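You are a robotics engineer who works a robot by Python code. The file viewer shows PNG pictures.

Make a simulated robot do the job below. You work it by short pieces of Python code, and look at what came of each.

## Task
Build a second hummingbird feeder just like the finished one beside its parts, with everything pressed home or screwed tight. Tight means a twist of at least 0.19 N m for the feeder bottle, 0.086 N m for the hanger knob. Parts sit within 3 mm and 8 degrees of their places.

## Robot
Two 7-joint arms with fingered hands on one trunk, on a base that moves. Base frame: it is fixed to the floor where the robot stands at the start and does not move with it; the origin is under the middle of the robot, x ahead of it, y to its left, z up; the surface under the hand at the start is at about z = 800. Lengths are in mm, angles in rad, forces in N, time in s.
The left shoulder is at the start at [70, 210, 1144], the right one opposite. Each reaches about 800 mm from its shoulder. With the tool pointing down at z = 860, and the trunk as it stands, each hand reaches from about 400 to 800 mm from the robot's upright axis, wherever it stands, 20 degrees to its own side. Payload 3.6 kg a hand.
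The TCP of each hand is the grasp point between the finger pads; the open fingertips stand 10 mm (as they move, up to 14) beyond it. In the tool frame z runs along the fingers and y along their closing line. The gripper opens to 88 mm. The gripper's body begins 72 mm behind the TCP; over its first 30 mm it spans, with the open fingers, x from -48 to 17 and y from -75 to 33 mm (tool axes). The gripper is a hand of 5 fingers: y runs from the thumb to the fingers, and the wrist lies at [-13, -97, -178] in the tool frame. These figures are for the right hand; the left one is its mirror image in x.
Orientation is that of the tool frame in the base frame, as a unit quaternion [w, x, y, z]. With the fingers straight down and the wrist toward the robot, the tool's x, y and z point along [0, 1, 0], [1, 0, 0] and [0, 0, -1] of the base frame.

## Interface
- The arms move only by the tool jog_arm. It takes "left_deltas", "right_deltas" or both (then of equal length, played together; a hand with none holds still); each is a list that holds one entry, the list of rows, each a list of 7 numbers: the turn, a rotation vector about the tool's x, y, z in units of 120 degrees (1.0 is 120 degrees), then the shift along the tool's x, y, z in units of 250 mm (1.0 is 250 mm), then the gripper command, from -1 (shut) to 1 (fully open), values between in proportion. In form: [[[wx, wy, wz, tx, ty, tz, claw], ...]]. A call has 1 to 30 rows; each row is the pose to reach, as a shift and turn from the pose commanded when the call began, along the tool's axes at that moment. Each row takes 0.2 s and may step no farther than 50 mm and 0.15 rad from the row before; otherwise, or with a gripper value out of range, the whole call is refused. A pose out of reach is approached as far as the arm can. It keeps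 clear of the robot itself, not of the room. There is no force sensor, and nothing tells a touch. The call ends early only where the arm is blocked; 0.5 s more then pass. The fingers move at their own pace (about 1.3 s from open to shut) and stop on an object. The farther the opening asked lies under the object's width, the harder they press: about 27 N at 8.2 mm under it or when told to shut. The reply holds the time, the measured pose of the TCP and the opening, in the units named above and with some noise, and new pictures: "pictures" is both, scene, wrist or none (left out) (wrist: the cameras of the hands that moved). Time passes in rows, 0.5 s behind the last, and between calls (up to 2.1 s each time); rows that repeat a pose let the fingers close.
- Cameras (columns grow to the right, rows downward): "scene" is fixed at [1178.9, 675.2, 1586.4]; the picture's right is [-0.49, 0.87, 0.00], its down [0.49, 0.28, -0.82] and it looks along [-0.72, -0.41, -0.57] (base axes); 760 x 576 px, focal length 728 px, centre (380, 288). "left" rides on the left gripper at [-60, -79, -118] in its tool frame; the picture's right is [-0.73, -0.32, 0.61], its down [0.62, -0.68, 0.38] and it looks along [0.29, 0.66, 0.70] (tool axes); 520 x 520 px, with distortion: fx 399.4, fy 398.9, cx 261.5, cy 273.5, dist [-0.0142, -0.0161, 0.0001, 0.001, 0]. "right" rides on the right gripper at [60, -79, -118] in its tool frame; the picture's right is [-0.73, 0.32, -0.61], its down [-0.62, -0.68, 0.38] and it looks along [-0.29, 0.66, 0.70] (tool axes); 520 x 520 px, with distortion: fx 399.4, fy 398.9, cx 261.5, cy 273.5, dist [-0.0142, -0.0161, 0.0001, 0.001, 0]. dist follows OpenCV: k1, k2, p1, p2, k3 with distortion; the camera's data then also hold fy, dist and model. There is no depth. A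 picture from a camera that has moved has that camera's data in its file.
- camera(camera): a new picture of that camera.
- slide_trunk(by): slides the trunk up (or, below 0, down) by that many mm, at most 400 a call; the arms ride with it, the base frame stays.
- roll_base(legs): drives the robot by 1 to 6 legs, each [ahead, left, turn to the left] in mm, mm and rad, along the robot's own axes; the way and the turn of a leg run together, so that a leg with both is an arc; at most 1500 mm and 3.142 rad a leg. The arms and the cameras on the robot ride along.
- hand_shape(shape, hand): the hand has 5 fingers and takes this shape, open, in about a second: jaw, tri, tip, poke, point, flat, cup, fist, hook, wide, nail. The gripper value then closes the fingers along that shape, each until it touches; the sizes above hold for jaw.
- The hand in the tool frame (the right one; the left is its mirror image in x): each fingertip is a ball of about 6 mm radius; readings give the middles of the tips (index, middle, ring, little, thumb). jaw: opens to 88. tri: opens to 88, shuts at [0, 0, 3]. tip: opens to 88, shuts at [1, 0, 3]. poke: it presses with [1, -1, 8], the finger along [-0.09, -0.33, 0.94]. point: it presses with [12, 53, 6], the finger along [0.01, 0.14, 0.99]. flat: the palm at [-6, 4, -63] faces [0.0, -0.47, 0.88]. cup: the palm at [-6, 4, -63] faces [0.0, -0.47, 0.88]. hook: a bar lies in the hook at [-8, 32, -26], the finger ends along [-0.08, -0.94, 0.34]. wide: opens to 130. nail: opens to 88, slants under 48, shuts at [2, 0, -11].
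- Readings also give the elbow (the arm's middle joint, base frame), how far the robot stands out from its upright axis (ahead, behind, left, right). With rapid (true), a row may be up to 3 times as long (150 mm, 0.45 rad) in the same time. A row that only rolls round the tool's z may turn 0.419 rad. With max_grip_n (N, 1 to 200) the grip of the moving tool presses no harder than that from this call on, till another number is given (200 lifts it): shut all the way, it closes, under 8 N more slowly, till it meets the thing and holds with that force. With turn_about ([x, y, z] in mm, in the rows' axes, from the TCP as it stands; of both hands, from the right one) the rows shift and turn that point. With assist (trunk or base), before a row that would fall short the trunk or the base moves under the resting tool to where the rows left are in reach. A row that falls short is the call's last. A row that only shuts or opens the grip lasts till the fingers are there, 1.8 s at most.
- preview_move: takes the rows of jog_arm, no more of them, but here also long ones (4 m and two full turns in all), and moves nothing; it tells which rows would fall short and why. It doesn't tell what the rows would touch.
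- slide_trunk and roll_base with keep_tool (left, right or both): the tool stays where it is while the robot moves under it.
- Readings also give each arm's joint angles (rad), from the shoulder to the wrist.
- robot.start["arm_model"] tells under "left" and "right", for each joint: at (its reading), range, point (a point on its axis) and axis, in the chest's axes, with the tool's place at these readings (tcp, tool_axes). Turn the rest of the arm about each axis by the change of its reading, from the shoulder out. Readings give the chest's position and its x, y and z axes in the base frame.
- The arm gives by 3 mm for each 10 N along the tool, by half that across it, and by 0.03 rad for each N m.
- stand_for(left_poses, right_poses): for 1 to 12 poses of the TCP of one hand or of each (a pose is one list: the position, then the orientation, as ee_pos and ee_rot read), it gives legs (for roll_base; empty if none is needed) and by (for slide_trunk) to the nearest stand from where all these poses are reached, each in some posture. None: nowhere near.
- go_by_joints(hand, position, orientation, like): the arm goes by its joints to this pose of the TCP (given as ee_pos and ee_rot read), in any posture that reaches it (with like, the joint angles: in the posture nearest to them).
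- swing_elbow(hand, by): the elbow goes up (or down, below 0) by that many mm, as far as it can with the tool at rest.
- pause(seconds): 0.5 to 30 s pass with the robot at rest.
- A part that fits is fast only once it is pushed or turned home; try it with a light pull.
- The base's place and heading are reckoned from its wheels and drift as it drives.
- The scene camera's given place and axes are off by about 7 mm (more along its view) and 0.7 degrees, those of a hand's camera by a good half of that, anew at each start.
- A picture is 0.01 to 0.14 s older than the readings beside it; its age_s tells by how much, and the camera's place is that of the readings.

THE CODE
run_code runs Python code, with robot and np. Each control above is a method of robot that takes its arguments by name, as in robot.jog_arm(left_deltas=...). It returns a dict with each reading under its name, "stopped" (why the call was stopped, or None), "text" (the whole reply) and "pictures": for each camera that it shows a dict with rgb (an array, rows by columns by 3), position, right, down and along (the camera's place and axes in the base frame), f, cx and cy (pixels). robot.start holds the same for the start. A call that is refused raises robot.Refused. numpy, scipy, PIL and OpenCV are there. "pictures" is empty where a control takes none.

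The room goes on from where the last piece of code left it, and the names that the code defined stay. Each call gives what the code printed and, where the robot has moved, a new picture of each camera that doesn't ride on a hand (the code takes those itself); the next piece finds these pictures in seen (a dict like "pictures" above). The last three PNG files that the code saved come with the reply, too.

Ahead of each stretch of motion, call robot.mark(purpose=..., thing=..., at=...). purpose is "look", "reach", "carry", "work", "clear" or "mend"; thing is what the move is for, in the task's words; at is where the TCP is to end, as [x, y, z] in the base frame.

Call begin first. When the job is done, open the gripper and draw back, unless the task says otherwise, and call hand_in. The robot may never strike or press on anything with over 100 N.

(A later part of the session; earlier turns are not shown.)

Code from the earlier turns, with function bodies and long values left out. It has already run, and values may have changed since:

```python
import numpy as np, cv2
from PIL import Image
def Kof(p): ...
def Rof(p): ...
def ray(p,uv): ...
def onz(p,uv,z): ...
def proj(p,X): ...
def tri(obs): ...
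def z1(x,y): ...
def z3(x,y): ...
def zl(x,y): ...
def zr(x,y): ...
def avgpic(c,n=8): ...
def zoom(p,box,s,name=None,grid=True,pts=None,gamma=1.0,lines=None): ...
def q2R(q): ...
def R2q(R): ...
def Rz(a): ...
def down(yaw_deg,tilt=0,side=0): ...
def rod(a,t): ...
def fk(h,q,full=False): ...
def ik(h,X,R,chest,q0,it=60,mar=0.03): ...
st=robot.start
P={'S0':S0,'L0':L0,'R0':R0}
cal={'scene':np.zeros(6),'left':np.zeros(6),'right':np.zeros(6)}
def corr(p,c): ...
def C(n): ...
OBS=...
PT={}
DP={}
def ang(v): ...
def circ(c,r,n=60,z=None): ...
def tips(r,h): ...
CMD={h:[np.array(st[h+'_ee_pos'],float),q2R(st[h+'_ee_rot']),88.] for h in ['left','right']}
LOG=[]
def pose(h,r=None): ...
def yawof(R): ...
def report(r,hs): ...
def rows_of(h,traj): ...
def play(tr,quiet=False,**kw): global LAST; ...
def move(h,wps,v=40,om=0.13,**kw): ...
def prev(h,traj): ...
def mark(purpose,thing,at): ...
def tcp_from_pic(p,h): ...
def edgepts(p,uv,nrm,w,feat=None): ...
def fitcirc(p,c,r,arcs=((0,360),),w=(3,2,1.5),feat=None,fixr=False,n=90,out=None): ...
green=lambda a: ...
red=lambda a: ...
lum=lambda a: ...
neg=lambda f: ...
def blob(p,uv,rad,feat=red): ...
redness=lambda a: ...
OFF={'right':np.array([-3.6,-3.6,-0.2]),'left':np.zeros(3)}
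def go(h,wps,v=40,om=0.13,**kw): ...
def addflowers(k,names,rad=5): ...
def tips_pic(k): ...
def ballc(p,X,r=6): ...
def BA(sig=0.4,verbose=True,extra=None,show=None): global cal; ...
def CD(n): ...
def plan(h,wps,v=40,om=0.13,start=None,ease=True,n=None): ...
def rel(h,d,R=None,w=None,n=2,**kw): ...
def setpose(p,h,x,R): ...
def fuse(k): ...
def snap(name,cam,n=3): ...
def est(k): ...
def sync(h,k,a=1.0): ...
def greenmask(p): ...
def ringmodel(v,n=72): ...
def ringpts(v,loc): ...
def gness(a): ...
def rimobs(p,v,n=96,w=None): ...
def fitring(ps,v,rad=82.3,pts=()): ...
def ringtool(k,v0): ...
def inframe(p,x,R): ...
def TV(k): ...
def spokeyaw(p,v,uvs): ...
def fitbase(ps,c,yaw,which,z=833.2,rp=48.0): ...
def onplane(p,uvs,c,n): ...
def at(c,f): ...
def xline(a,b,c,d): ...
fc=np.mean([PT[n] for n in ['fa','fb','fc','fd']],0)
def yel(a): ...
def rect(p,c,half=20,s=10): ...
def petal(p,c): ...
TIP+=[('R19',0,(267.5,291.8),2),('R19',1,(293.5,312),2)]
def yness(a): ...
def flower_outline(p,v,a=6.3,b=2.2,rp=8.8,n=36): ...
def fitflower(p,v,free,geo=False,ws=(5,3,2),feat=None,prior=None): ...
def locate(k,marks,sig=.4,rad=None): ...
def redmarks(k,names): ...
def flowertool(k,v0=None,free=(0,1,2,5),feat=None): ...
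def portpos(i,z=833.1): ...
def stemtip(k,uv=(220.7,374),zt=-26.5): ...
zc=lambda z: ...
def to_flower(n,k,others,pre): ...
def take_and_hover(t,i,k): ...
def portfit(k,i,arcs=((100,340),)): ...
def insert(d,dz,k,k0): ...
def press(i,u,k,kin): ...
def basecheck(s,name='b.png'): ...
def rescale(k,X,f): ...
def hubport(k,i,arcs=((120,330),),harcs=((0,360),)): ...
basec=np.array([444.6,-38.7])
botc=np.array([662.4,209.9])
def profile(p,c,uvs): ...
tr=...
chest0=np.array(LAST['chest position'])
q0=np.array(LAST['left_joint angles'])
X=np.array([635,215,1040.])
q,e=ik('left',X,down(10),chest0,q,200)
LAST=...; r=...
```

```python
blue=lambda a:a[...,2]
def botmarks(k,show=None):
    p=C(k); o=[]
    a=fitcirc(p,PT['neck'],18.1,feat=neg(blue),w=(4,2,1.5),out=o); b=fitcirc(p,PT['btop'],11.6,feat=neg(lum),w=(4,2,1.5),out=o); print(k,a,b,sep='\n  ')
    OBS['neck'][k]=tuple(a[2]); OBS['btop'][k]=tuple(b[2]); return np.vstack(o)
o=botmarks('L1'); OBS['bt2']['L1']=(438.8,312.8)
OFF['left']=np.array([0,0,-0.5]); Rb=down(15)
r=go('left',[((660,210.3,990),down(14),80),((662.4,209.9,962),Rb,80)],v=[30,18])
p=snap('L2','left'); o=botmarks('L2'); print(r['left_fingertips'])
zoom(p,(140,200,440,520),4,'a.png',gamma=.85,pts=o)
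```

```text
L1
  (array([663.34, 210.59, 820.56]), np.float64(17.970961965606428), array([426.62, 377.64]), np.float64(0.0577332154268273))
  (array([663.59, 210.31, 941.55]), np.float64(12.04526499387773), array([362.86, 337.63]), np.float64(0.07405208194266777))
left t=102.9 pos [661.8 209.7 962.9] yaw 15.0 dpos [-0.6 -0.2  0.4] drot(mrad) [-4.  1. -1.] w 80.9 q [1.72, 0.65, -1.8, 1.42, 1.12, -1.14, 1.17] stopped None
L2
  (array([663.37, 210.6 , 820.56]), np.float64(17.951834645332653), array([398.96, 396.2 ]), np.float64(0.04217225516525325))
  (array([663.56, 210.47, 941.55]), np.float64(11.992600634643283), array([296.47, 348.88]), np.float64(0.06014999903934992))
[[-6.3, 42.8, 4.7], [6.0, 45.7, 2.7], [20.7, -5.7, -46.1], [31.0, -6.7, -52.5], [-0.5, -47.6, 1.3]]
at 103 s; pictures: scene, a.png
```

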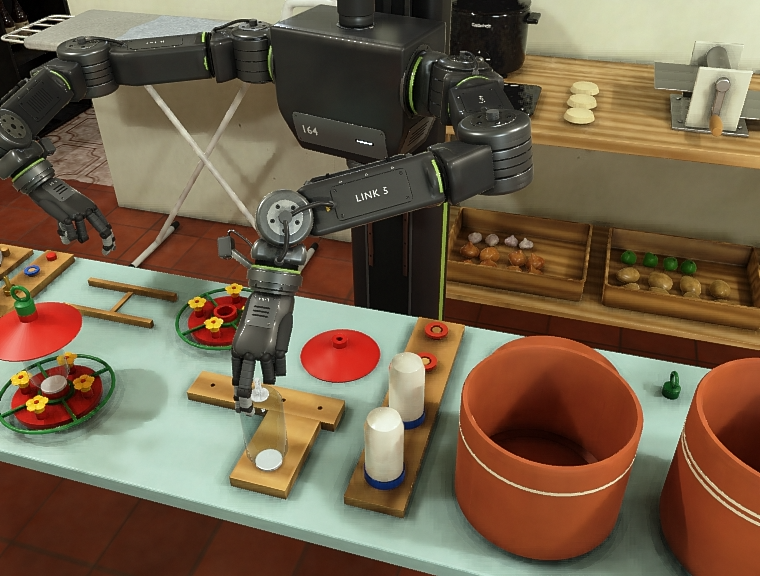

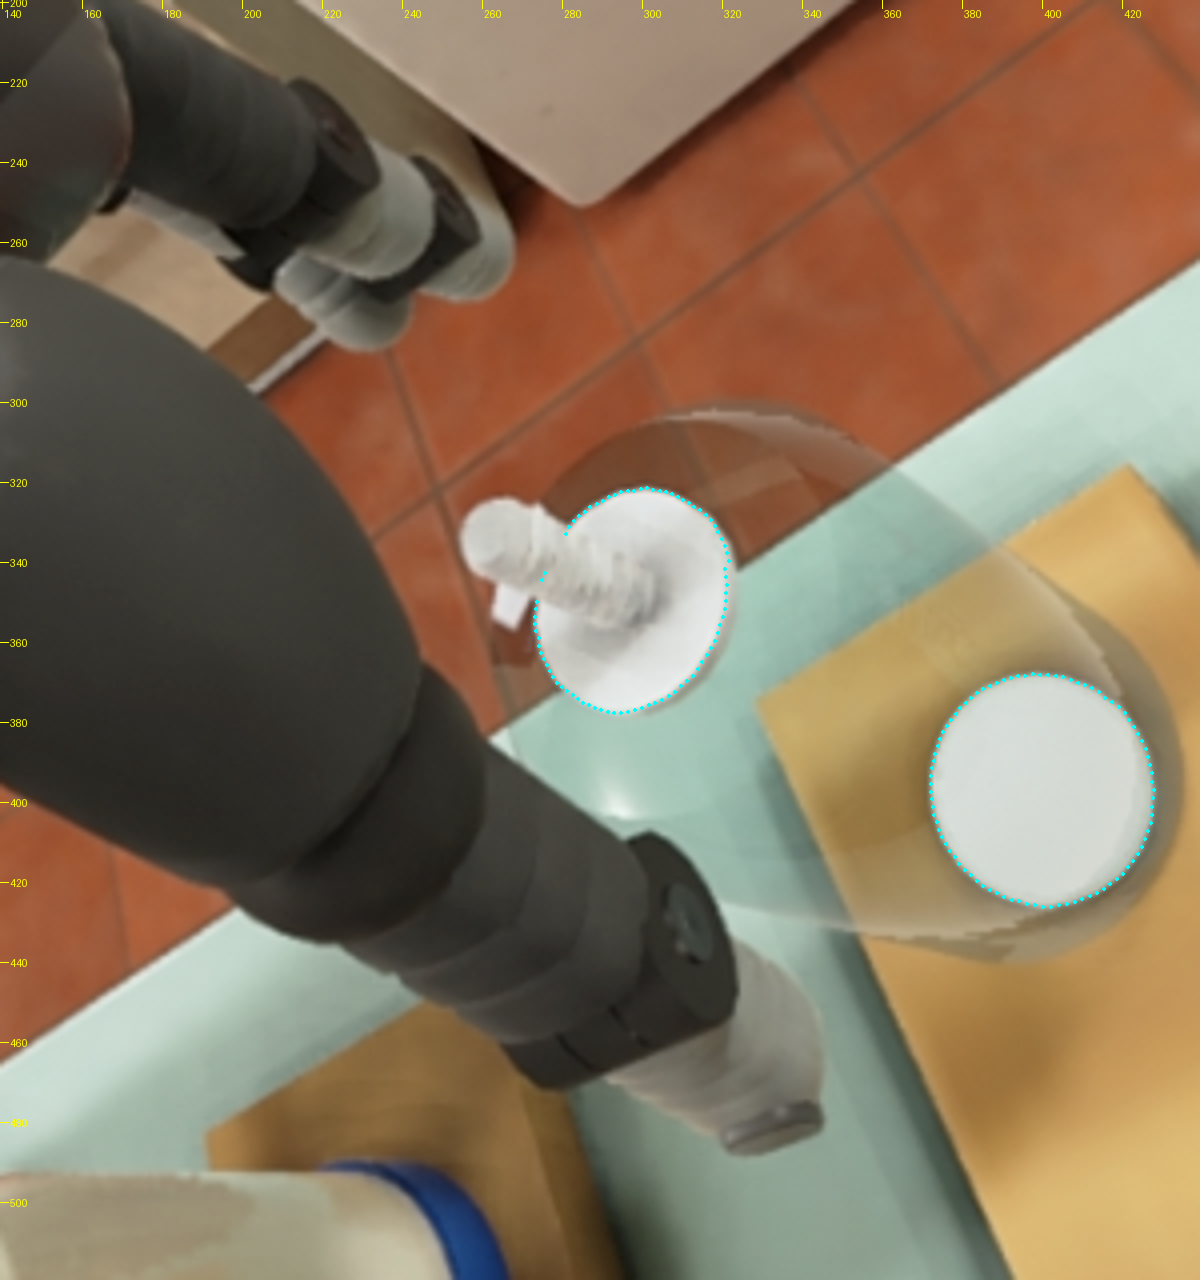

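```python
OBS['bt1']['L2']=(328.3,375); OBS['bt2']['L2']=(421.8,315.2); TIP+=[('L2',0,(255.3,261.5),2),('L2',1,(229.5,274),2)]
BA(show=['neck','btop','bt1','bt2','rooft','n0','n2'])
x,R=sync('left','L2',1); botc=(PT['neck'][:2]+PT['btop'][:2])/2; print(botc)
tg=np.r_[botc,921.5]+Rb@[0,0.5,0]
r=go('left',[(tg+[0,0,12],Rb,80),(tg,Rb,80)],v=[18,8])
p=snap('L3','left'); o=botmarks('L3'); print(locate('L3',{n:OBS[n]['L3'] for n in ['neck','btop']})); x,R=sync('left','L3',.7); print('top disc in tool',R.T@(PT['btop']-x),r['left_fingertips'])
s=snap('S45','scene',4)
W=Image.new('RGB',(1900,1100)); W.paste(zoom(p,(160,220,420,500),4,gamma=.85,pts=o),(0,0)); W.paste(zoom(s,(215,330,320,460),8,gamma=.8),(1050,0)); W.save('a.png')
```

```text
S0 rms 0.26 worst bt2 0.89 
L0 rms 0.22 worst btop 0.34 [-0.14  0.54 -0.13 -0.36 -0.02 -0.04]
R0 rms 0.28 worst sp2 0.98 [ 1.21 -0.29  0.21  0.06  0.3  -0.44]
R1 rms 0.26 worst sp1 0.68 [-1.34 -0.17 -0.75 -0.04 -0.12  0.13]
R2 rms 0.26 worst sp2 0.82 [ 0.94 -1.27 -0.01  0.75  0.08  0.4 ]
R6 rms 0.16 worst rtop2 0.26 [-0.95  0.64  1.27 -0.31 -0.62  0.12]
R7 rms 0.23 worst f4 0.68 [ 0.3   0.97 -2.05 -0.65 -0.91  0.09]
R19 rms 0.14 worst f4 0.34 [-0.38  1.69  0.66 -0.06 -0.33  0.09]
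R44 rms 0.23 worst rl1 0.57 [-1.65 -1.07  0.74  0.11  0.07 -0.42]
L1 rms 0.26 worst bt2 0.5 [0.47 0.36 0.21 0.18 0.15 0.09]
L2 rms 0.18 worst bt2 0.43 [ 0.15 -0.86 -0.31  0.07  0.13 -0.2 ]
tips R1 [[0.0, 3.8], [-0.1, -1.1], [-0.1, 0.6]]
tips R2 [[-0.5, 2.5], [-0.7, 2.0], [-1.8, 0.7]]
tips L2 [[-1.0, 0.7], [1.5, -1.1]]
tips R7 [[1.2, -0.1], [-0.5, -0.7]]
tips R19 [[3.2, -0.3], [-0.5, -1.1]]
tips R0 [[-1.1, 3.6], [-0.3, -1.2], [-0.1, 0.9], [2.9, -3.4]]
tips L0 [[0.3, 0.2], [-0.7, -1.8], [0.6, 1.7], [-0.4, -2.1]]
scene tips [[0.2, -0.2], [1.4, -1.9], [-0.4, 1.0], [0.3, -0.4], [0.2, -1.4], [0.6, -0.4], [-0.2, 0.8], [0.3, -0.4], [0.5, -0.2], [0.7, -0.3]]
scene [ 19.22  -1.25 -12.71   2.5   -3.86  12.9 ] +- [1.87 1.72 1.27 1.82 1.94 1.7 ]
left [ 2.2  -0.54 -1.77 -1.09  2.38 -3.84] +- [2.58 2.94 2.58 0.72 0.63 1.09]
right [ 0.25  3.6   1.16 -2.22 -1.69  8.34] +- [1.79 1.64 1.53 0.38 0.42 0.52]
neck [662.76 210.12 820.7 ] [0.62 0.5  0.64]
bt1 [693.23 257.32 815.84] [0.69 0.57 0.6 ]
bt2 [709.95 179.06 815.9 ] [0.68 0.54 0.61]
btop [662.89 209.96 941.76] [0.54 0.47 0.53]
rooft [415.66 170.1  835.44] [0.61 0.79 0.66]
n0 [490.11 -23.72 849.25] [0.52 0.71 0.65]
n2 [399.16 -54.07 849.19] [0.52 0.74 0.71]
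left est [661.13 210.1  961.36] yaw 14.91 off [-1.27  0.2  -1.14] OFF [-1.27  0.2  -1.14] drot [-6.  2. -1.]
[662.82 210.04]
left t=104.2 pos [666.6 208.9 923. ] yaw 15.0 dpos [ 2.02 -1.07  0.36] drot(mrad) [-4.  1. -1.] w 80.9 q [1.64, 0.63, -1.8, 1.39, 1.06, -1.09, 1.2] stopped None
L3
  (array([664.13, 211.27, 820.7 ]), np.float64(18.04478852263439), array([374.28, 392.42]), np.float64(0.03849069993449383))
  (array([663.36, 210.94, 941.76]), np.float64(13.059317052986632), array([236.03, 335.14]), np.float64(0.1783244702721376))
(array([ 1.98, -2.09, -0.82,  0.58, -0.16, -0.71]), np.float64(0.6718527573244728))
left est [665.68 208.84 922.54] yaw 14.90 off [ 1.11 -1.13 -0.09] OFF [ 0.4  -0.73 -0.41] drot [-5.  4. -2.]
top disc in tool [  1.73  -2.51 -19.21] [[-6.3, 42.8, 4.7], [6.0, 45.7, 2.7], [20.7, -5.7, -46.1], [31.0, -6.7, -52.5], [-0.5, -47.6, 1.3]]
at 104 s; pictures: scene, a.png
```

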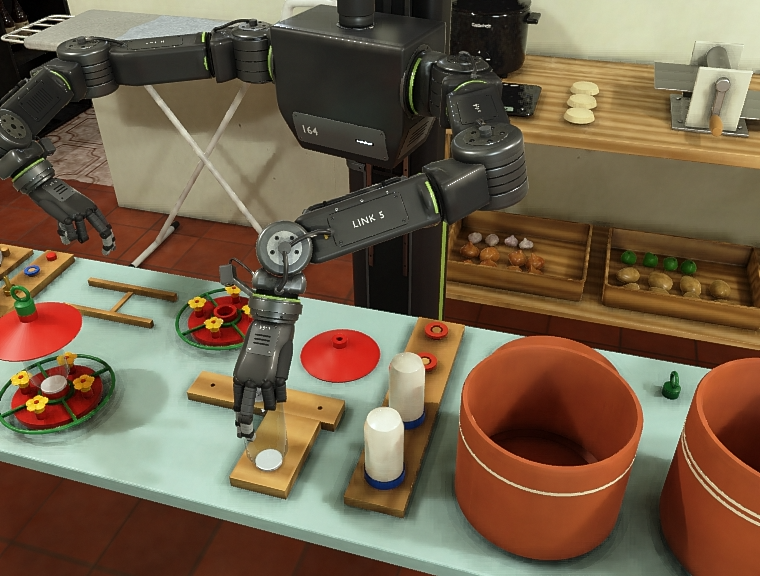

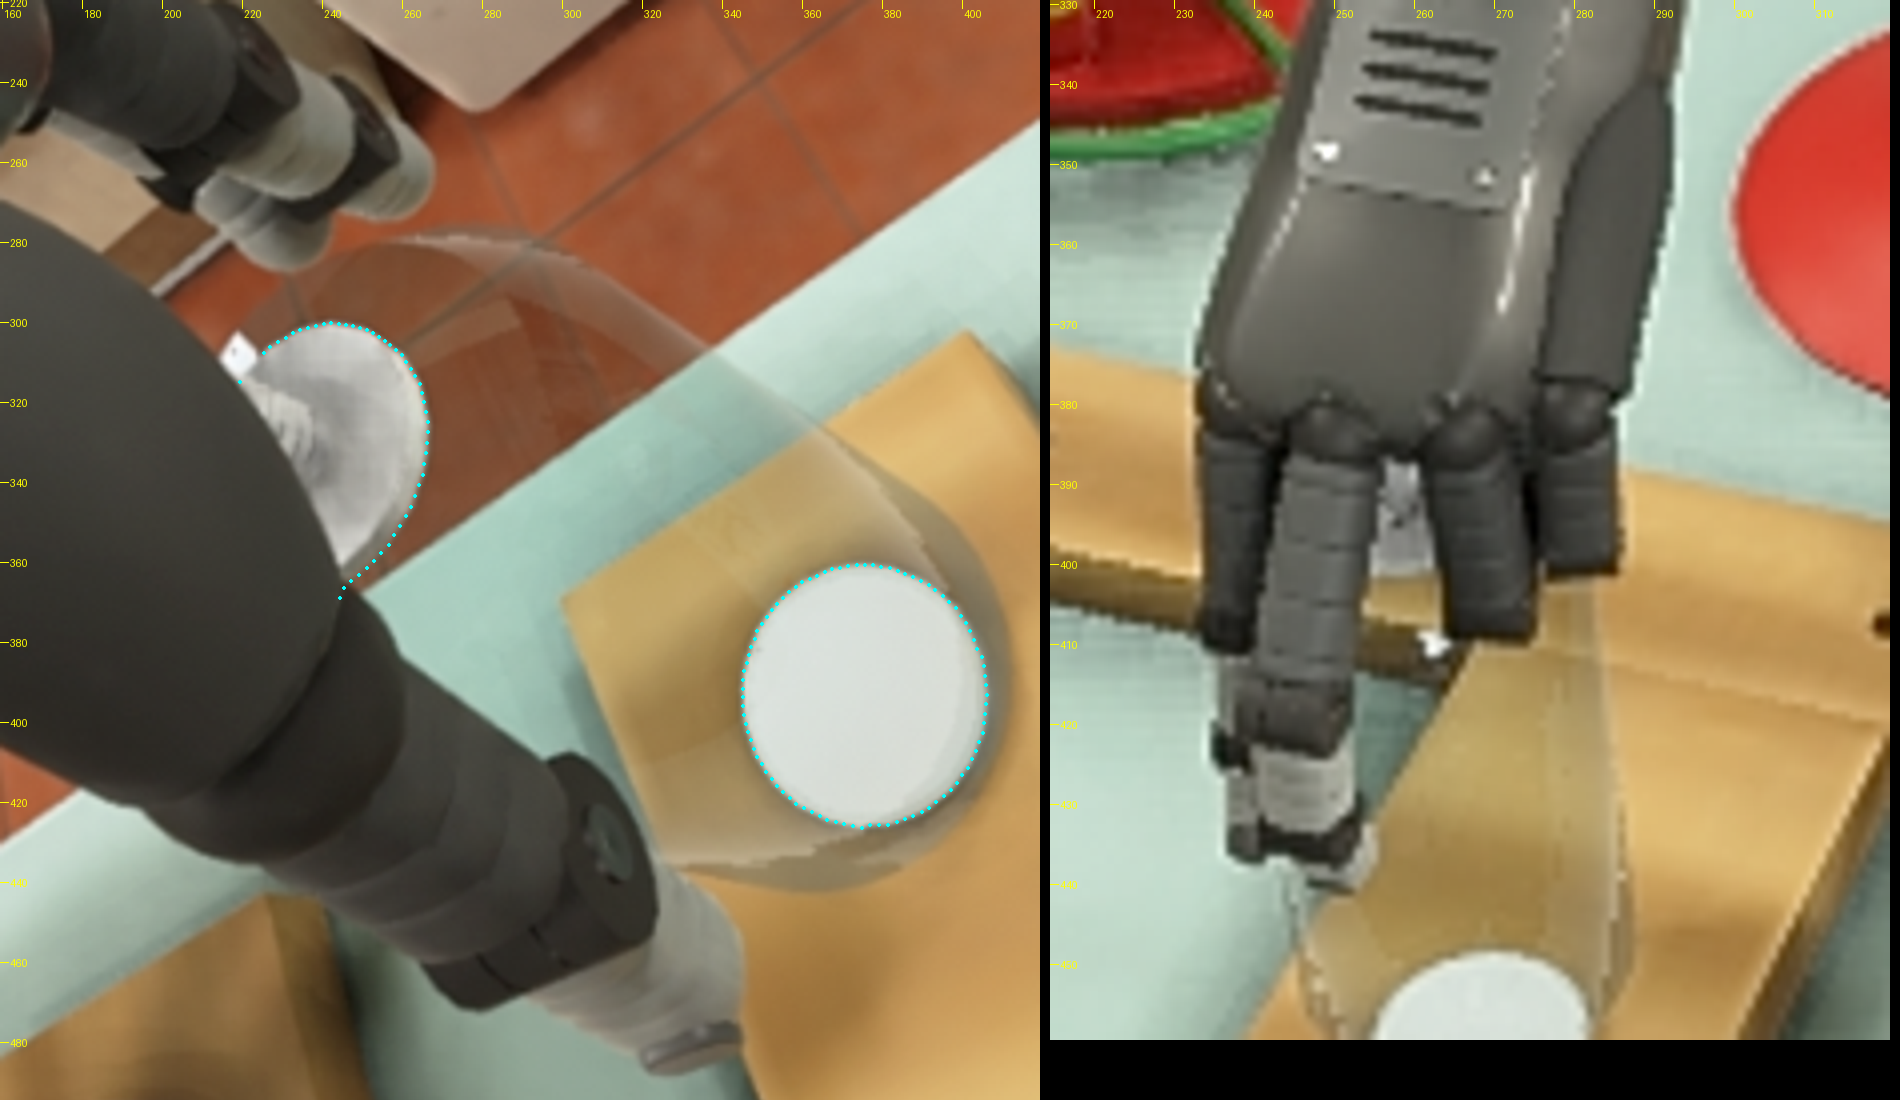

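```python
del OBS['btop']['L3']
x0,R0_,_=CMD['left']; x1=x0+R0_@np.array([1.5,-1.5,1.0])
r=play({'left':[(x1,R0_,80),(x1,R0_,30),(x1,R0_,30)]},max_grip_n=15); print(r['left_fingertips'])
def bottletool(k,zc=101.3,zt=-19.8):
    p=TV(k); o=[]
    a=fitcirc(p,[BT[0],BT[1],-zc],18.0,feat=neg(blue),w=(8,4,2,1.5),out=o); 
    b=fitcirc(p,[BT[2],BT[3],-zt],12.0,feat=neg(lum),w=(5,3,2),out=o,arcs=((-20,50),),fixr=True)
    print(k,'collar (y,x,up)',a[0],round(a[1],2),'top',b[0]); BT[:]=np.r_[a[0][:2],b[0][:2]]
    return a,b,np.vstack(o)
BT=np.array([-1,0,-1,0.])
p=snap('L4','left'); sync('left','L4',.5); a,b,o=bottletool('L4')
zoom(p,(160,220,420,500),4,'a.png',gamma=.85,pts=o)
```

```text
left t=106.1 pos [662.9 209.1 919.8] yaw 15.0 dpos [ 0.16 -1.93 -1.84] drot(mrad) [-4.  1. -1.] w 46.8 q [1.64, 0.64, -1.81, 1.4, 1.05, -1.09, 1.22] stopped None
[[-8.3, 31.2, 3.2], [6.3, 31.0, 3.0], [21.6, -6.4, -50.8], [30.5, -7.6, -56.7], [0.2, -30.4, 3.2]]
left est [663.   209.83 920.02] yaw 14.93 off [ 0.26 -1.2  -1.62] OFF [ 0.33 -0.97 -1.01] drot [-4.  1. -1.]
L4 collar (y,x,up) [   2.13    0.05 -101.3 ] 18.17 top [-2.4  -2.11 19.8 ]
at 106 s; pictures: scene, a.png
```

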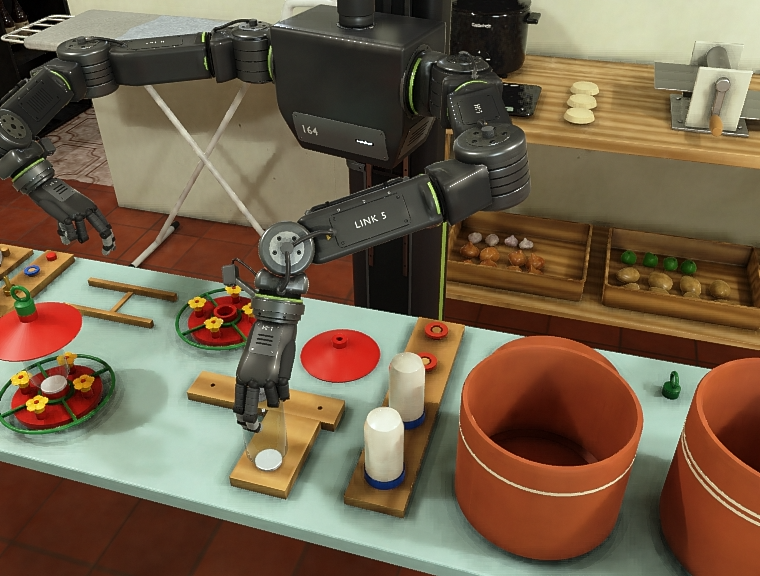

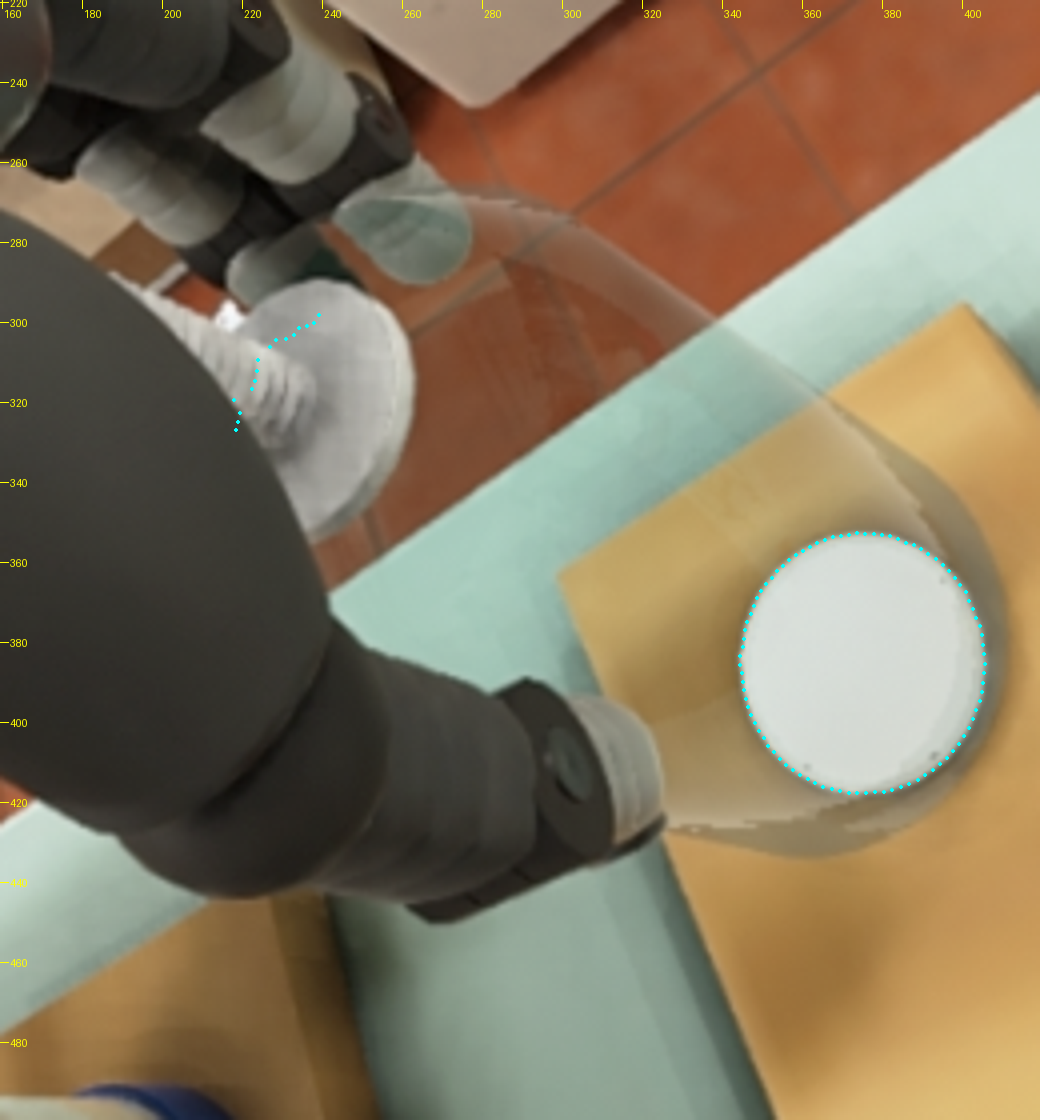

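```python
def bottletool(k,zc=99.3,zt=-21.8):
    p=TV(k); o=[]
    a=fitcirc(p,[BT[0],BT[1],-zc],18.0,feat=neg(blue),w=(8,4,2,1.5),out=o); 
    b=fitcirc(p,[BT[2],BT[3],-zt],12.0,feat=neg(blue),w=(6,3,2),out=o,arcs=((-75,40),),fixr=True)
    print(k,'collar (y,x,up)',a[0],round(a[1],2),'top',b[0],round(b[3],2)); BT[:]=np.r_[a[0][:2],b[0][:2]]
    return a,b,np.vstack(o)
BT=np.array([1,0,1,0.]); a,b,o=bottletool('L4')
colT=np.array([a[0][1],a[0][0],99.3]); xx=CMD['left'][0]+OFF['left']; Rs=down(20)
tg=np.r_[basec,840.1+30]-Rs@colT
mark('carry','feeder bottle',tg-[0,0,22])
u=(tg-xx)*[1,1,0]; u/=np.linalg.norm(u)
wp=[(xx+[0,0,22],None,None),(xx+u*25+[0,0,62],down(16),None),(tg-u*25+[0,0,18],down(19.5),None),(tg,Rs,None)]
tr=plan('left',wp+[(tg-[0,0,28],down(20),None),(tg-[0,0,28],down(-60),None),(tg-[0,0,28],down(-140),None)]); txt=robot.preview_move(left_deltas=[rows_of('left',tr[::-1][::2][::-1])])['text']; print(txt)
r=go('left',wp,v=[8,25,36,12])
p=snap('L5','left'); pr=snap('R46','right'); s=snap('S46','scene',6); sync('left','L5',.7); a,b,o=bottletool('L5'); print(r['left_fingertips'])
zoom(p,(160,200,520,520),3,'a.png',gamma=.85,pts=o); zoom(pr,(170,0,420,250),5,'b.png',gamma=.85); zoom(s,(165,190,290,355),7,'c.png',gamma=.85)
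```

```text
L4 collar (y,x,up) [  1.36  -0.49 -99.3 ] 18.0 top [ 1.34 -0.06 21.8 ] 0.06
every row is in reach
left fingertips at the last pose, as now bent (base frame): [[414.0, -53.0, 938.0], [424.0, -64.0, 938.0], [461.0, -51.0, 992.0], [468.0, -57.0, 998.0], [466.0, -19.0, 938.0]]
left t=109.9 pos [442.9 -38.5 971.9] yaw 19.7 dpos [ 0.07 -0.76  1.49] drot(mrad) [ 2. -1. -5.] w 47.3 q [2.21, 0.01, -2.09, 1.96, 1.47, -1.27, 2.23] stopped None
left est [442.55 -37.32 971.82] yaw 19.67 off [-0.28  0.41  1.41] OFF [-0.09 -0.    0.68] drot [ 3. -1. -6.]
L5 collar (y,x,up) [  1.45  -1.04 -99.3 ] 18.05 top [ 1.33 -0.27 21.8 ] 0.04
[[-8.3, 31.2, 3.2], [8.2, 30.2, 3.1], [21.1, -3.3, -54.5], [31.4, -4.9, -59.3], [-0.4, -30.9, 2.7]]
at 110 s; pictures: scene, a.png, b.png, c.png
```

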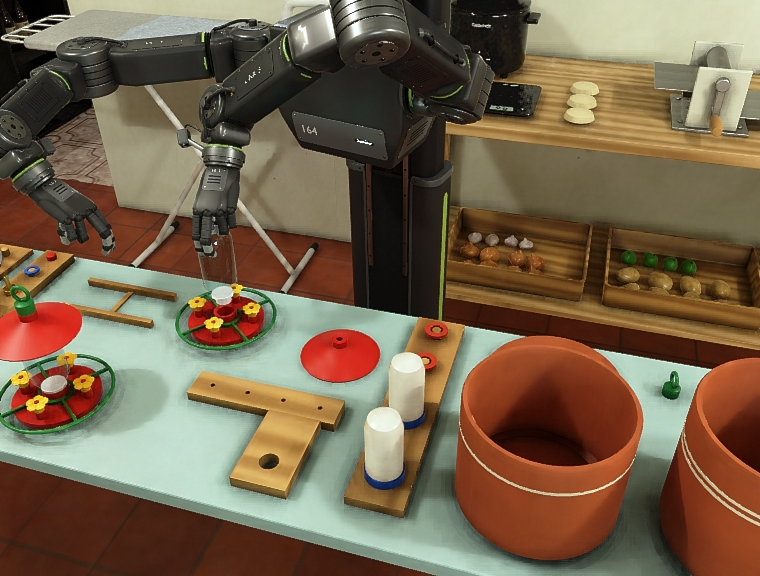

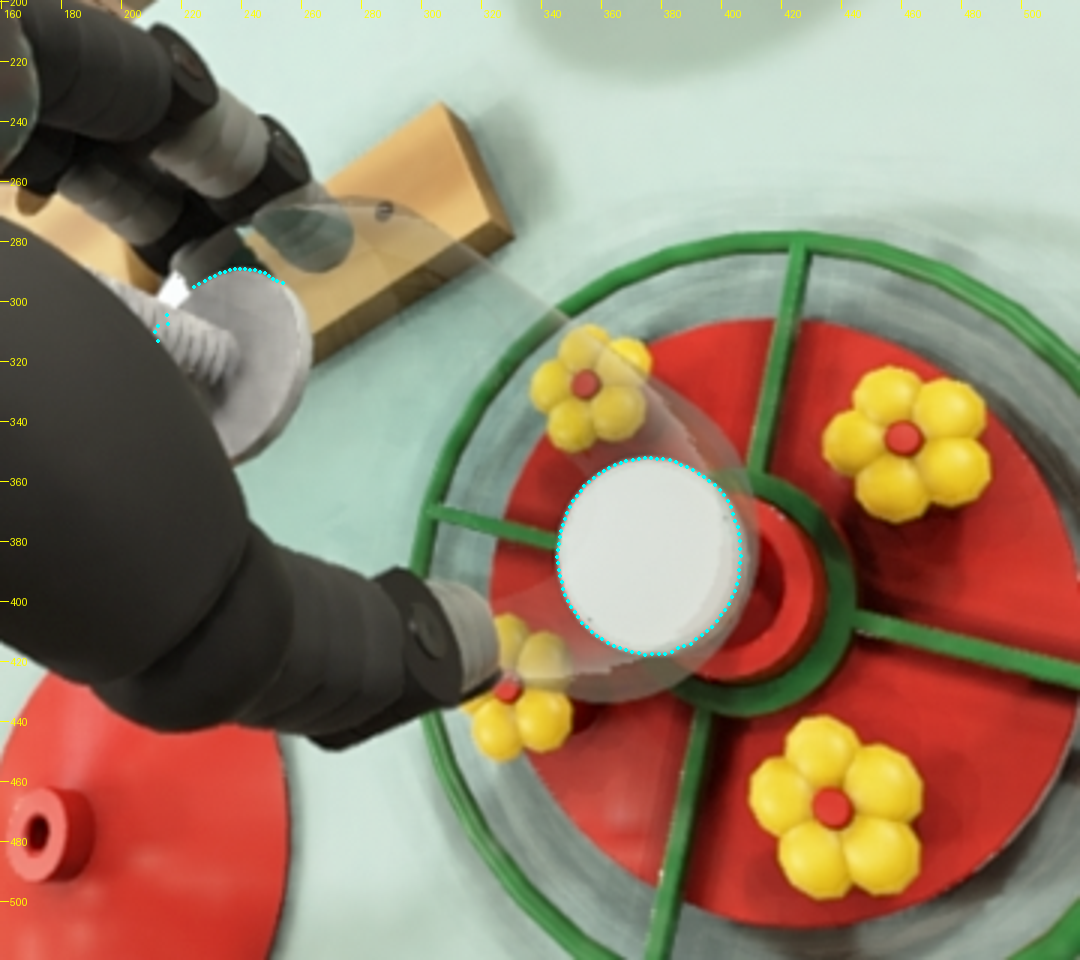

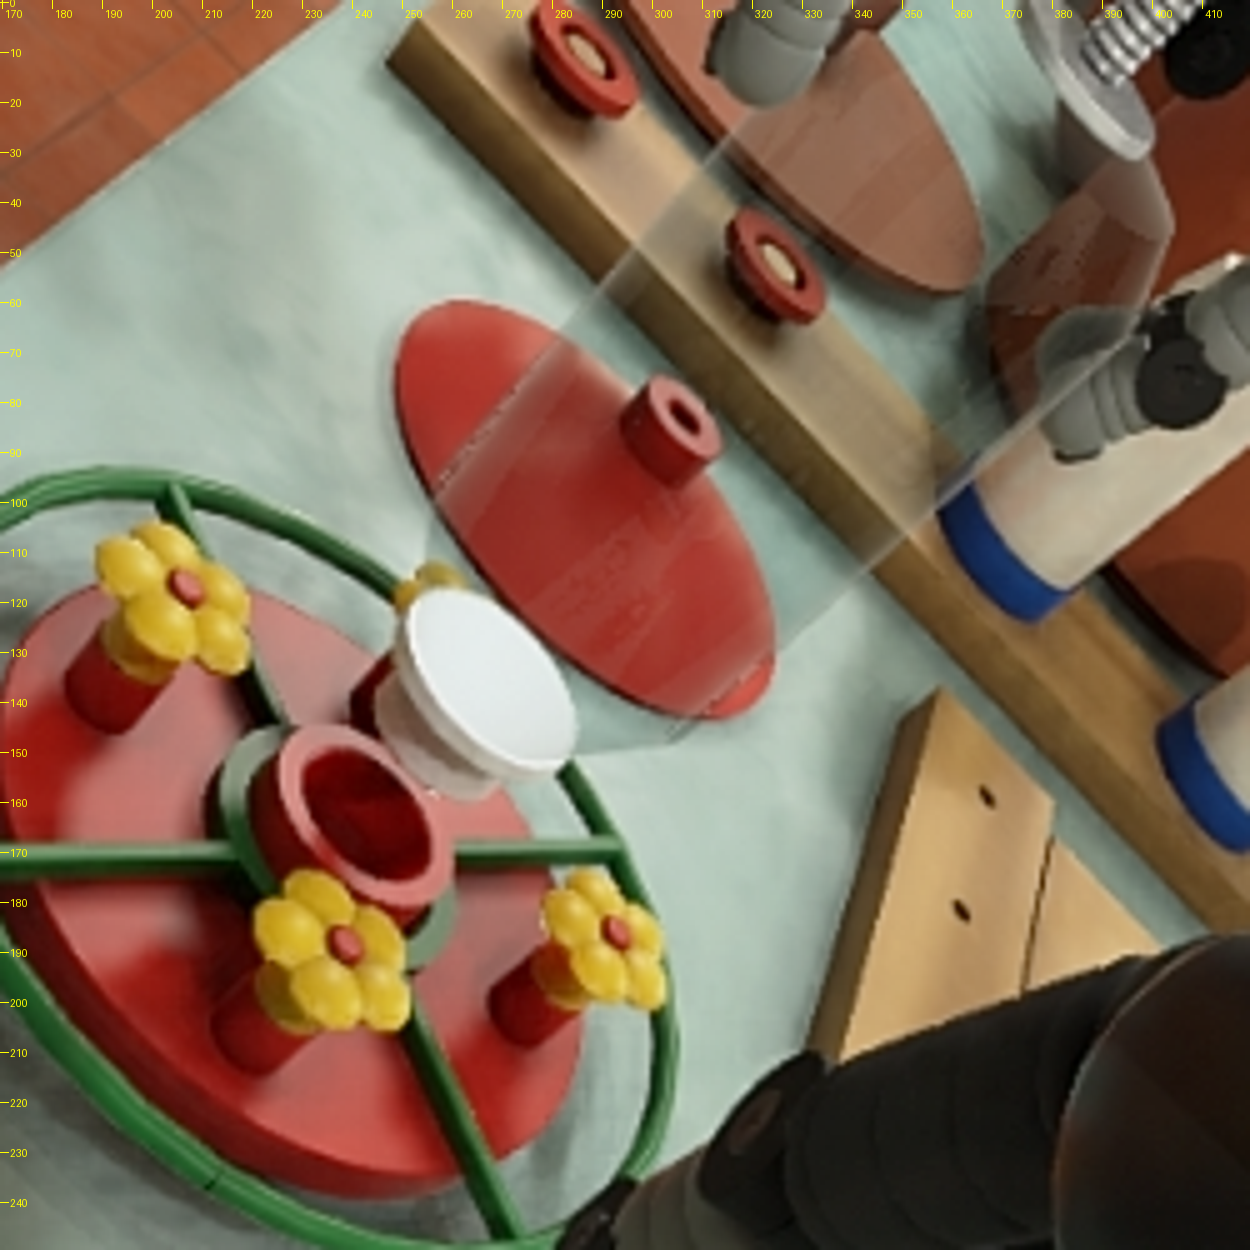

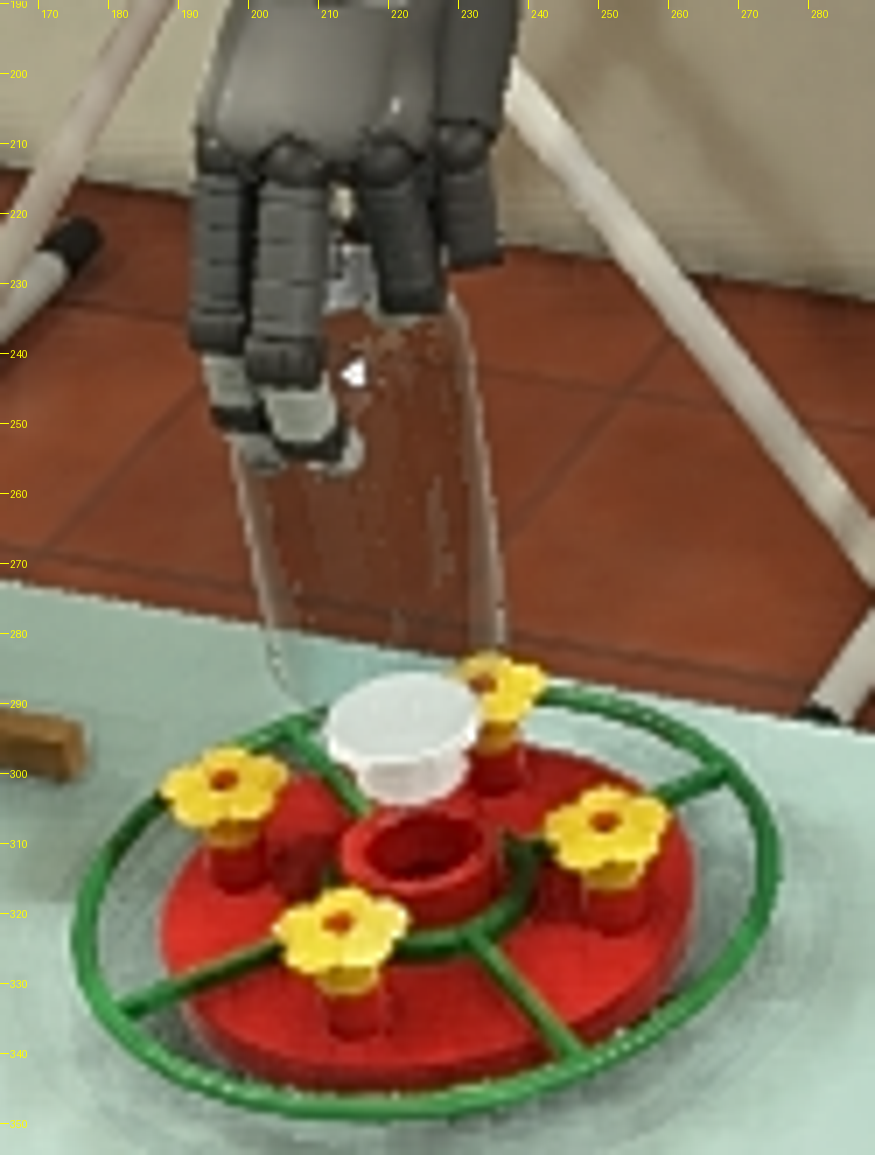

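```python
NF=['n0','n1','n2','n3']
def marks_loc(k,names=NF):
    m=redmarks(k,names); d,e=locate(k,m); print(k,list(m),d,round(e,2)); return CD(k)
pl=marks_loc('L5'); pr=marks_loc('R46',['n0','n2','n3']); s=C('S46')
x,R=est('L5'); c0=x+R@np.array([BT[1],BT[0],99.3]); print('by the hand',c0)
def collar(p,c0,arcs=((0,360),),w=(4,2,1.5)): return fitcirc(p,c0,18.0,feat=neg(blue),w=w,arcs=arcs,fixr=True)
al=collar(pl,c0); ar=collar(pr,c0,((-10,190),)); as_=collar(s,c0,((120,300),),w=(2,1.5))
print(al[0],ar[0],as_[0]); print(tri([(pl,al[2]),(pr,ar[2])]),tri([(pl,al[2]),(pr,ar[2]),(s,as_[2])]))
X=tri([(pl,al[2]),(pr,ar[2])])[0]
hb=fitcirc(pl,np.r_[basec,835.7],19,arcs=((170,300),),w=(3,2,1.5),fixr=True); hr=fitcirc(pr,np.r_[basec,835.7],19,w=(3,2,1.5),arcs=((-40,240),),fixr=True); print('hub',hb[0],hr[0],np.mean([PT[n] for n in NF],0))
print('neck',profile(pr,X[:2],[(245,138),(247,147),(266,158.5),(270,156)]))
pts=np.vstack([circ(X,18),circ(X,13,z=X[2]-16),circ(X,18,z=X[2]-4)])
zoom(pr,(225,105,300,180),14,'a.png',pts=proj(pr,pts))
print('axis tilt in tool (y,x) deg',np.degrees((BT[:2]-BT[2:])/121), 'tool z',R[:,2])
```

```text
L5 ['n0', 'n1', 'n2', 'n3'] [-0.6  -1.41 -0.68  0.47 -0.13 -0.46] 1.53
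R46 ['n0', 'n2', 'n3'] [-0.44 -0.27 -0.46  0.06 -0.01 -0.17] 0.46
by the hand [444.27 -38.44 872.51]
[444.27 -38.43 872.51] [443.58 -36.93 872.51] [442.69 -39.56 872.51]
(array([443.82, -38.97, 873.8 ]), [array([0.1, 0.1]), array([0.1, 0. ])]) (array([443.8 , -38.68, 873.54]), [array([-0.2,  0.4]), array([0. , 0.1]), array([-0.1, -0. ])])
hub [444.91 -39.   835.7 ] [444.67 -38.42 835.7 ] [444.75 -38.92 849.11]
neck [(np.float64(12.4), np.float64(855.3)), (np.float64(6.1), np.float64(850.2)), (np.float64(12.2), np.float64(856.7)), (np.float64(13.0), np.float64(861.4))]
axis tilt in tool (y,x) deg [ 0.05 -0.36] tool z [ 0.  0. -1.]
at 110 s; pictures: a.png
```

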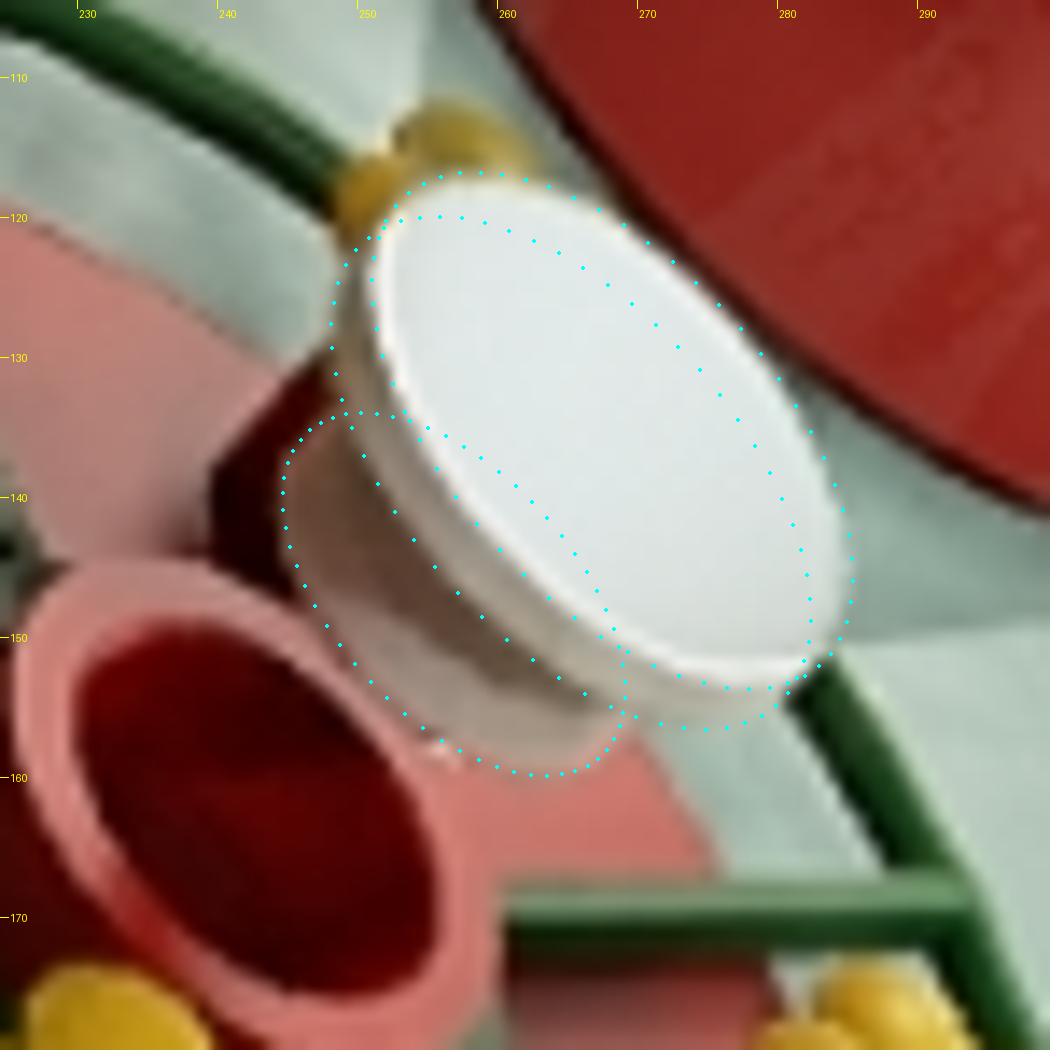

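```python
basec=np.array([444.75,-38.8]); N=[0]
def state(tag,scene=False,img=True):
    """collar and base from both hand cameras"""
    kl,kr='L'+tag,'R'+tag; snap(kl,'left',2); snap(kr,'right',3)
    pr=corr(P['R46'],cal['right']+DP['R46']); pr=dict(pr); pr['rgb']=P[kr]['rgb']
    return kl,kr
def collar_state(tag):
    kl,kr='L'+tag,'R'+tag; snap(kl,'left',2); snap(kr,'right',3)
    pl=marks_loc(kl); pr=marks_loc(kr,['n0','n2','n3']); x,R=est(kl); bottletool(kl); c0=x+R@np.array([BT[1],BT[0],99.3])
    al=collar(pl,c0); ar=collar(pr,c0,((-10,190),),w=(3,2,1.5)); X=tri([(pl,al[2]),(pr,ar[2])])[0]; print('collar',X,'by hand',c0,'TCP give',x-CMD['left'][0]-OFF['left'])
    W=Image.new('RGB',(1750,900)); W.paste(zoom(pr,(200,100,310,210),8,gamma=.85),(0,0)); W.paste(zoom(pl,(290,300,470,480),5,gamma=.85),(880,0)); W.save('a.png')
    return X
sync('left','L5',.6)
r=rel('left',(1.0,0,-19),n=4)
X=collar_state('47')
```

```text
left est [442.46 -38.15 971.81] yaw 19.59 off [-0.37 -0.41  1.4 ] OFF [-0.26 -0.25  1.11] drot [ 2. -1. -7.]
left t=111.2 pos [442.4 -38.3 950.7] yaw 20.2 dpos [-1.43 -0.56 -0.71] drot(mrad) [6. 1. 4.] w 47.3 q [2.17, -0.02, -2.12, 1.95, 1.43, -1.27, 2.28] stopped None
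L47 ['n0', 'n2', 'n3'] [-0.42 -0.38  0.38  0.08 -0.42 -0.63] 0.44
R47 ['n0', 'n2', 'n3'] [-0.44 -0.52 -0.51  0.17 -0.11 -0.03] 0.3
L47 collar (y,x,up) [  1.43  -1.02 -99.3 ] 18.05 top [ 1.4  -0.16 21.8 ] 0.05
collar [443.68 -39.24 853.63] by hand [444.1  -38.66 852.1 ] TCP give [-1.17 -0.63 -1.13]
at 111 s; pictures: scene, a.png
```

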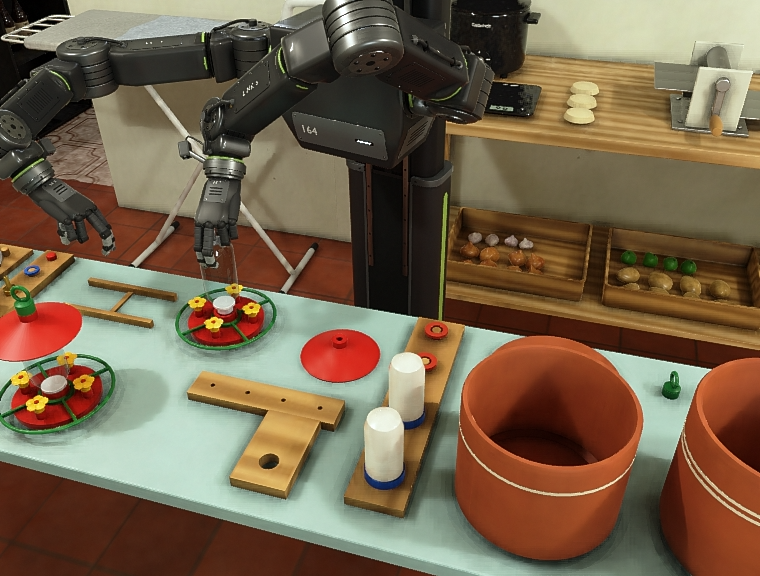

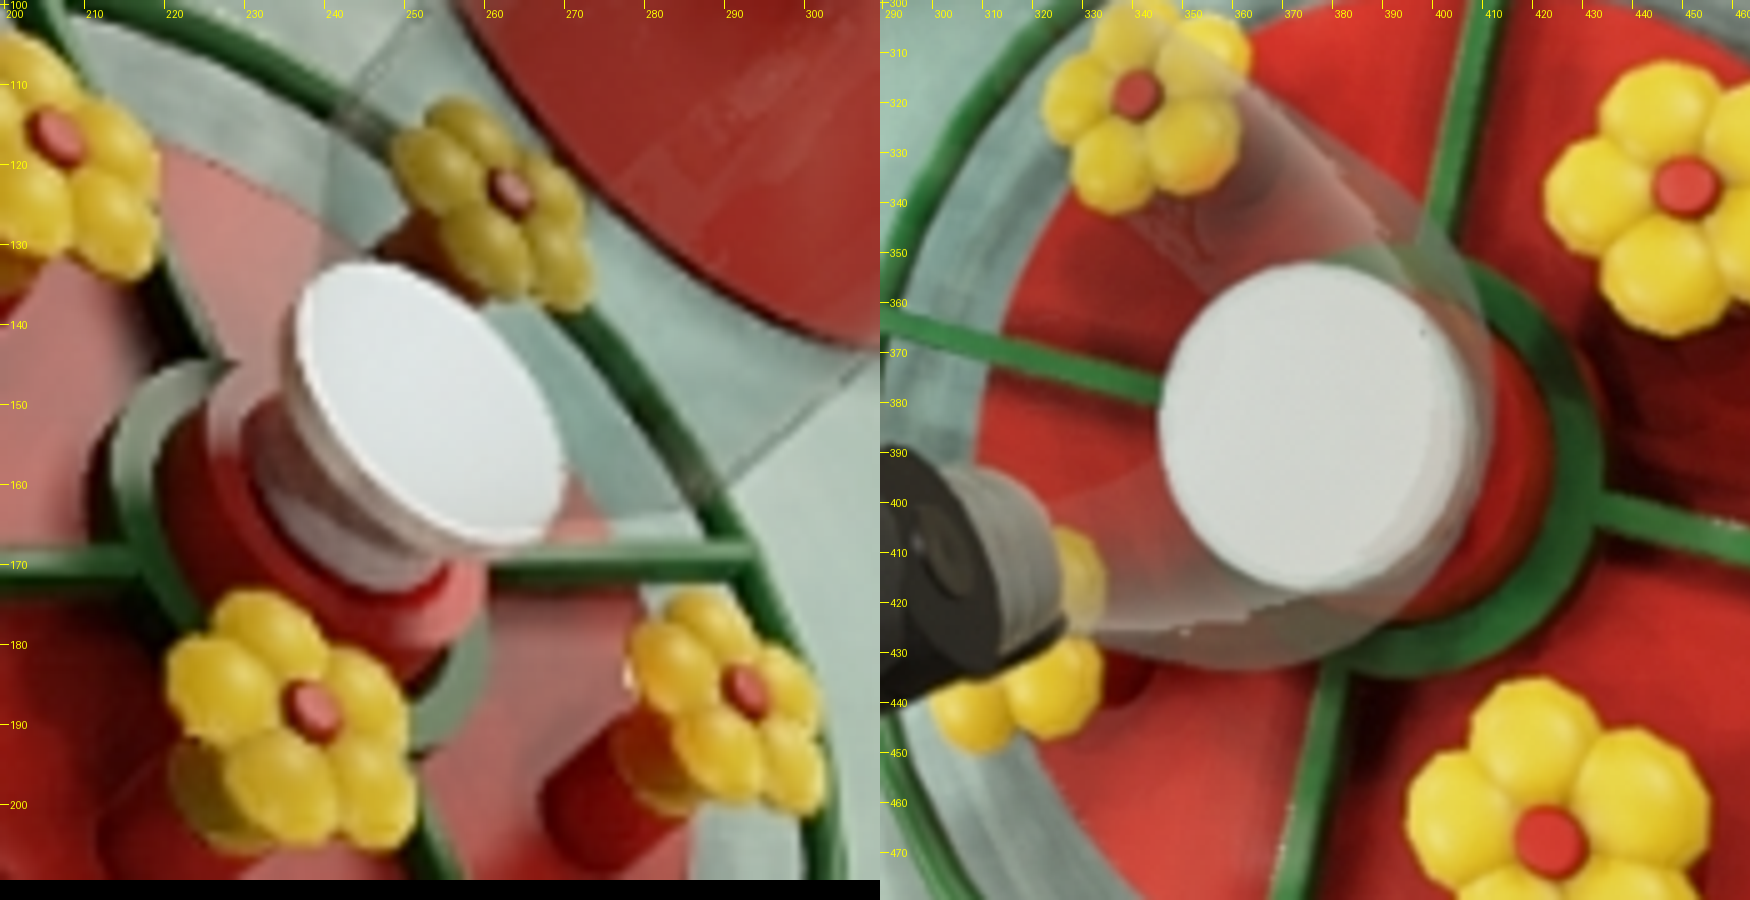

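```python
print(LAST.keys())
X=collar_state('48')
Image.fromarray(np.clip(P['R48']['rgb'],0,255).astype('uint8')).resize((1040,1040)).save('b.png')
Image.fromarray(np.clip(P['L48']['rgb'],0,255).astype('uint8')).resize((1040,1040)).save('c.png')
```

```text
dict_keys(['stopped', 'text', 'clock', 'left_ee_pos', 'left_ee_rot', 'left_grip_width', 'left_shape', 'left_fingertips', 'left_joint angles', 'left_elbow', 'right_ee_pos', 'right_ee_rot', 'right_grip_width', 'right_shape', 'right_fingertips', 'right_joint angles', 'right_elbow', "left joints allow a turn about the tool's z of", 'trunk travel left (down, up)', 'robot x, y, heading', 'stands out', 'chest position', 'chest axes', 'pictures'])
L48 ['n0', 'n2', 'n3'] [-0.43 -0.38  0.37  0.08 -0.42 -0.63] 0.43
R48 ['n0', 'n2', 'n3'] [-0.44 -0.51 -0.52  0.17 -0.11 -0.04] 0.3
L48 collar (y,x,up) [  1.43  -1.02 -99.3 ] 18.05 top [ 1.4  -0.15 21.8 ] 0.06
collar [443.69 -39.24 853.62] by hand [444.11 -38.66 852.1 ] TCP give [-1.17 -0.63 -1.13]
at 111 s; pictures: a.png, b.png, c.png
```

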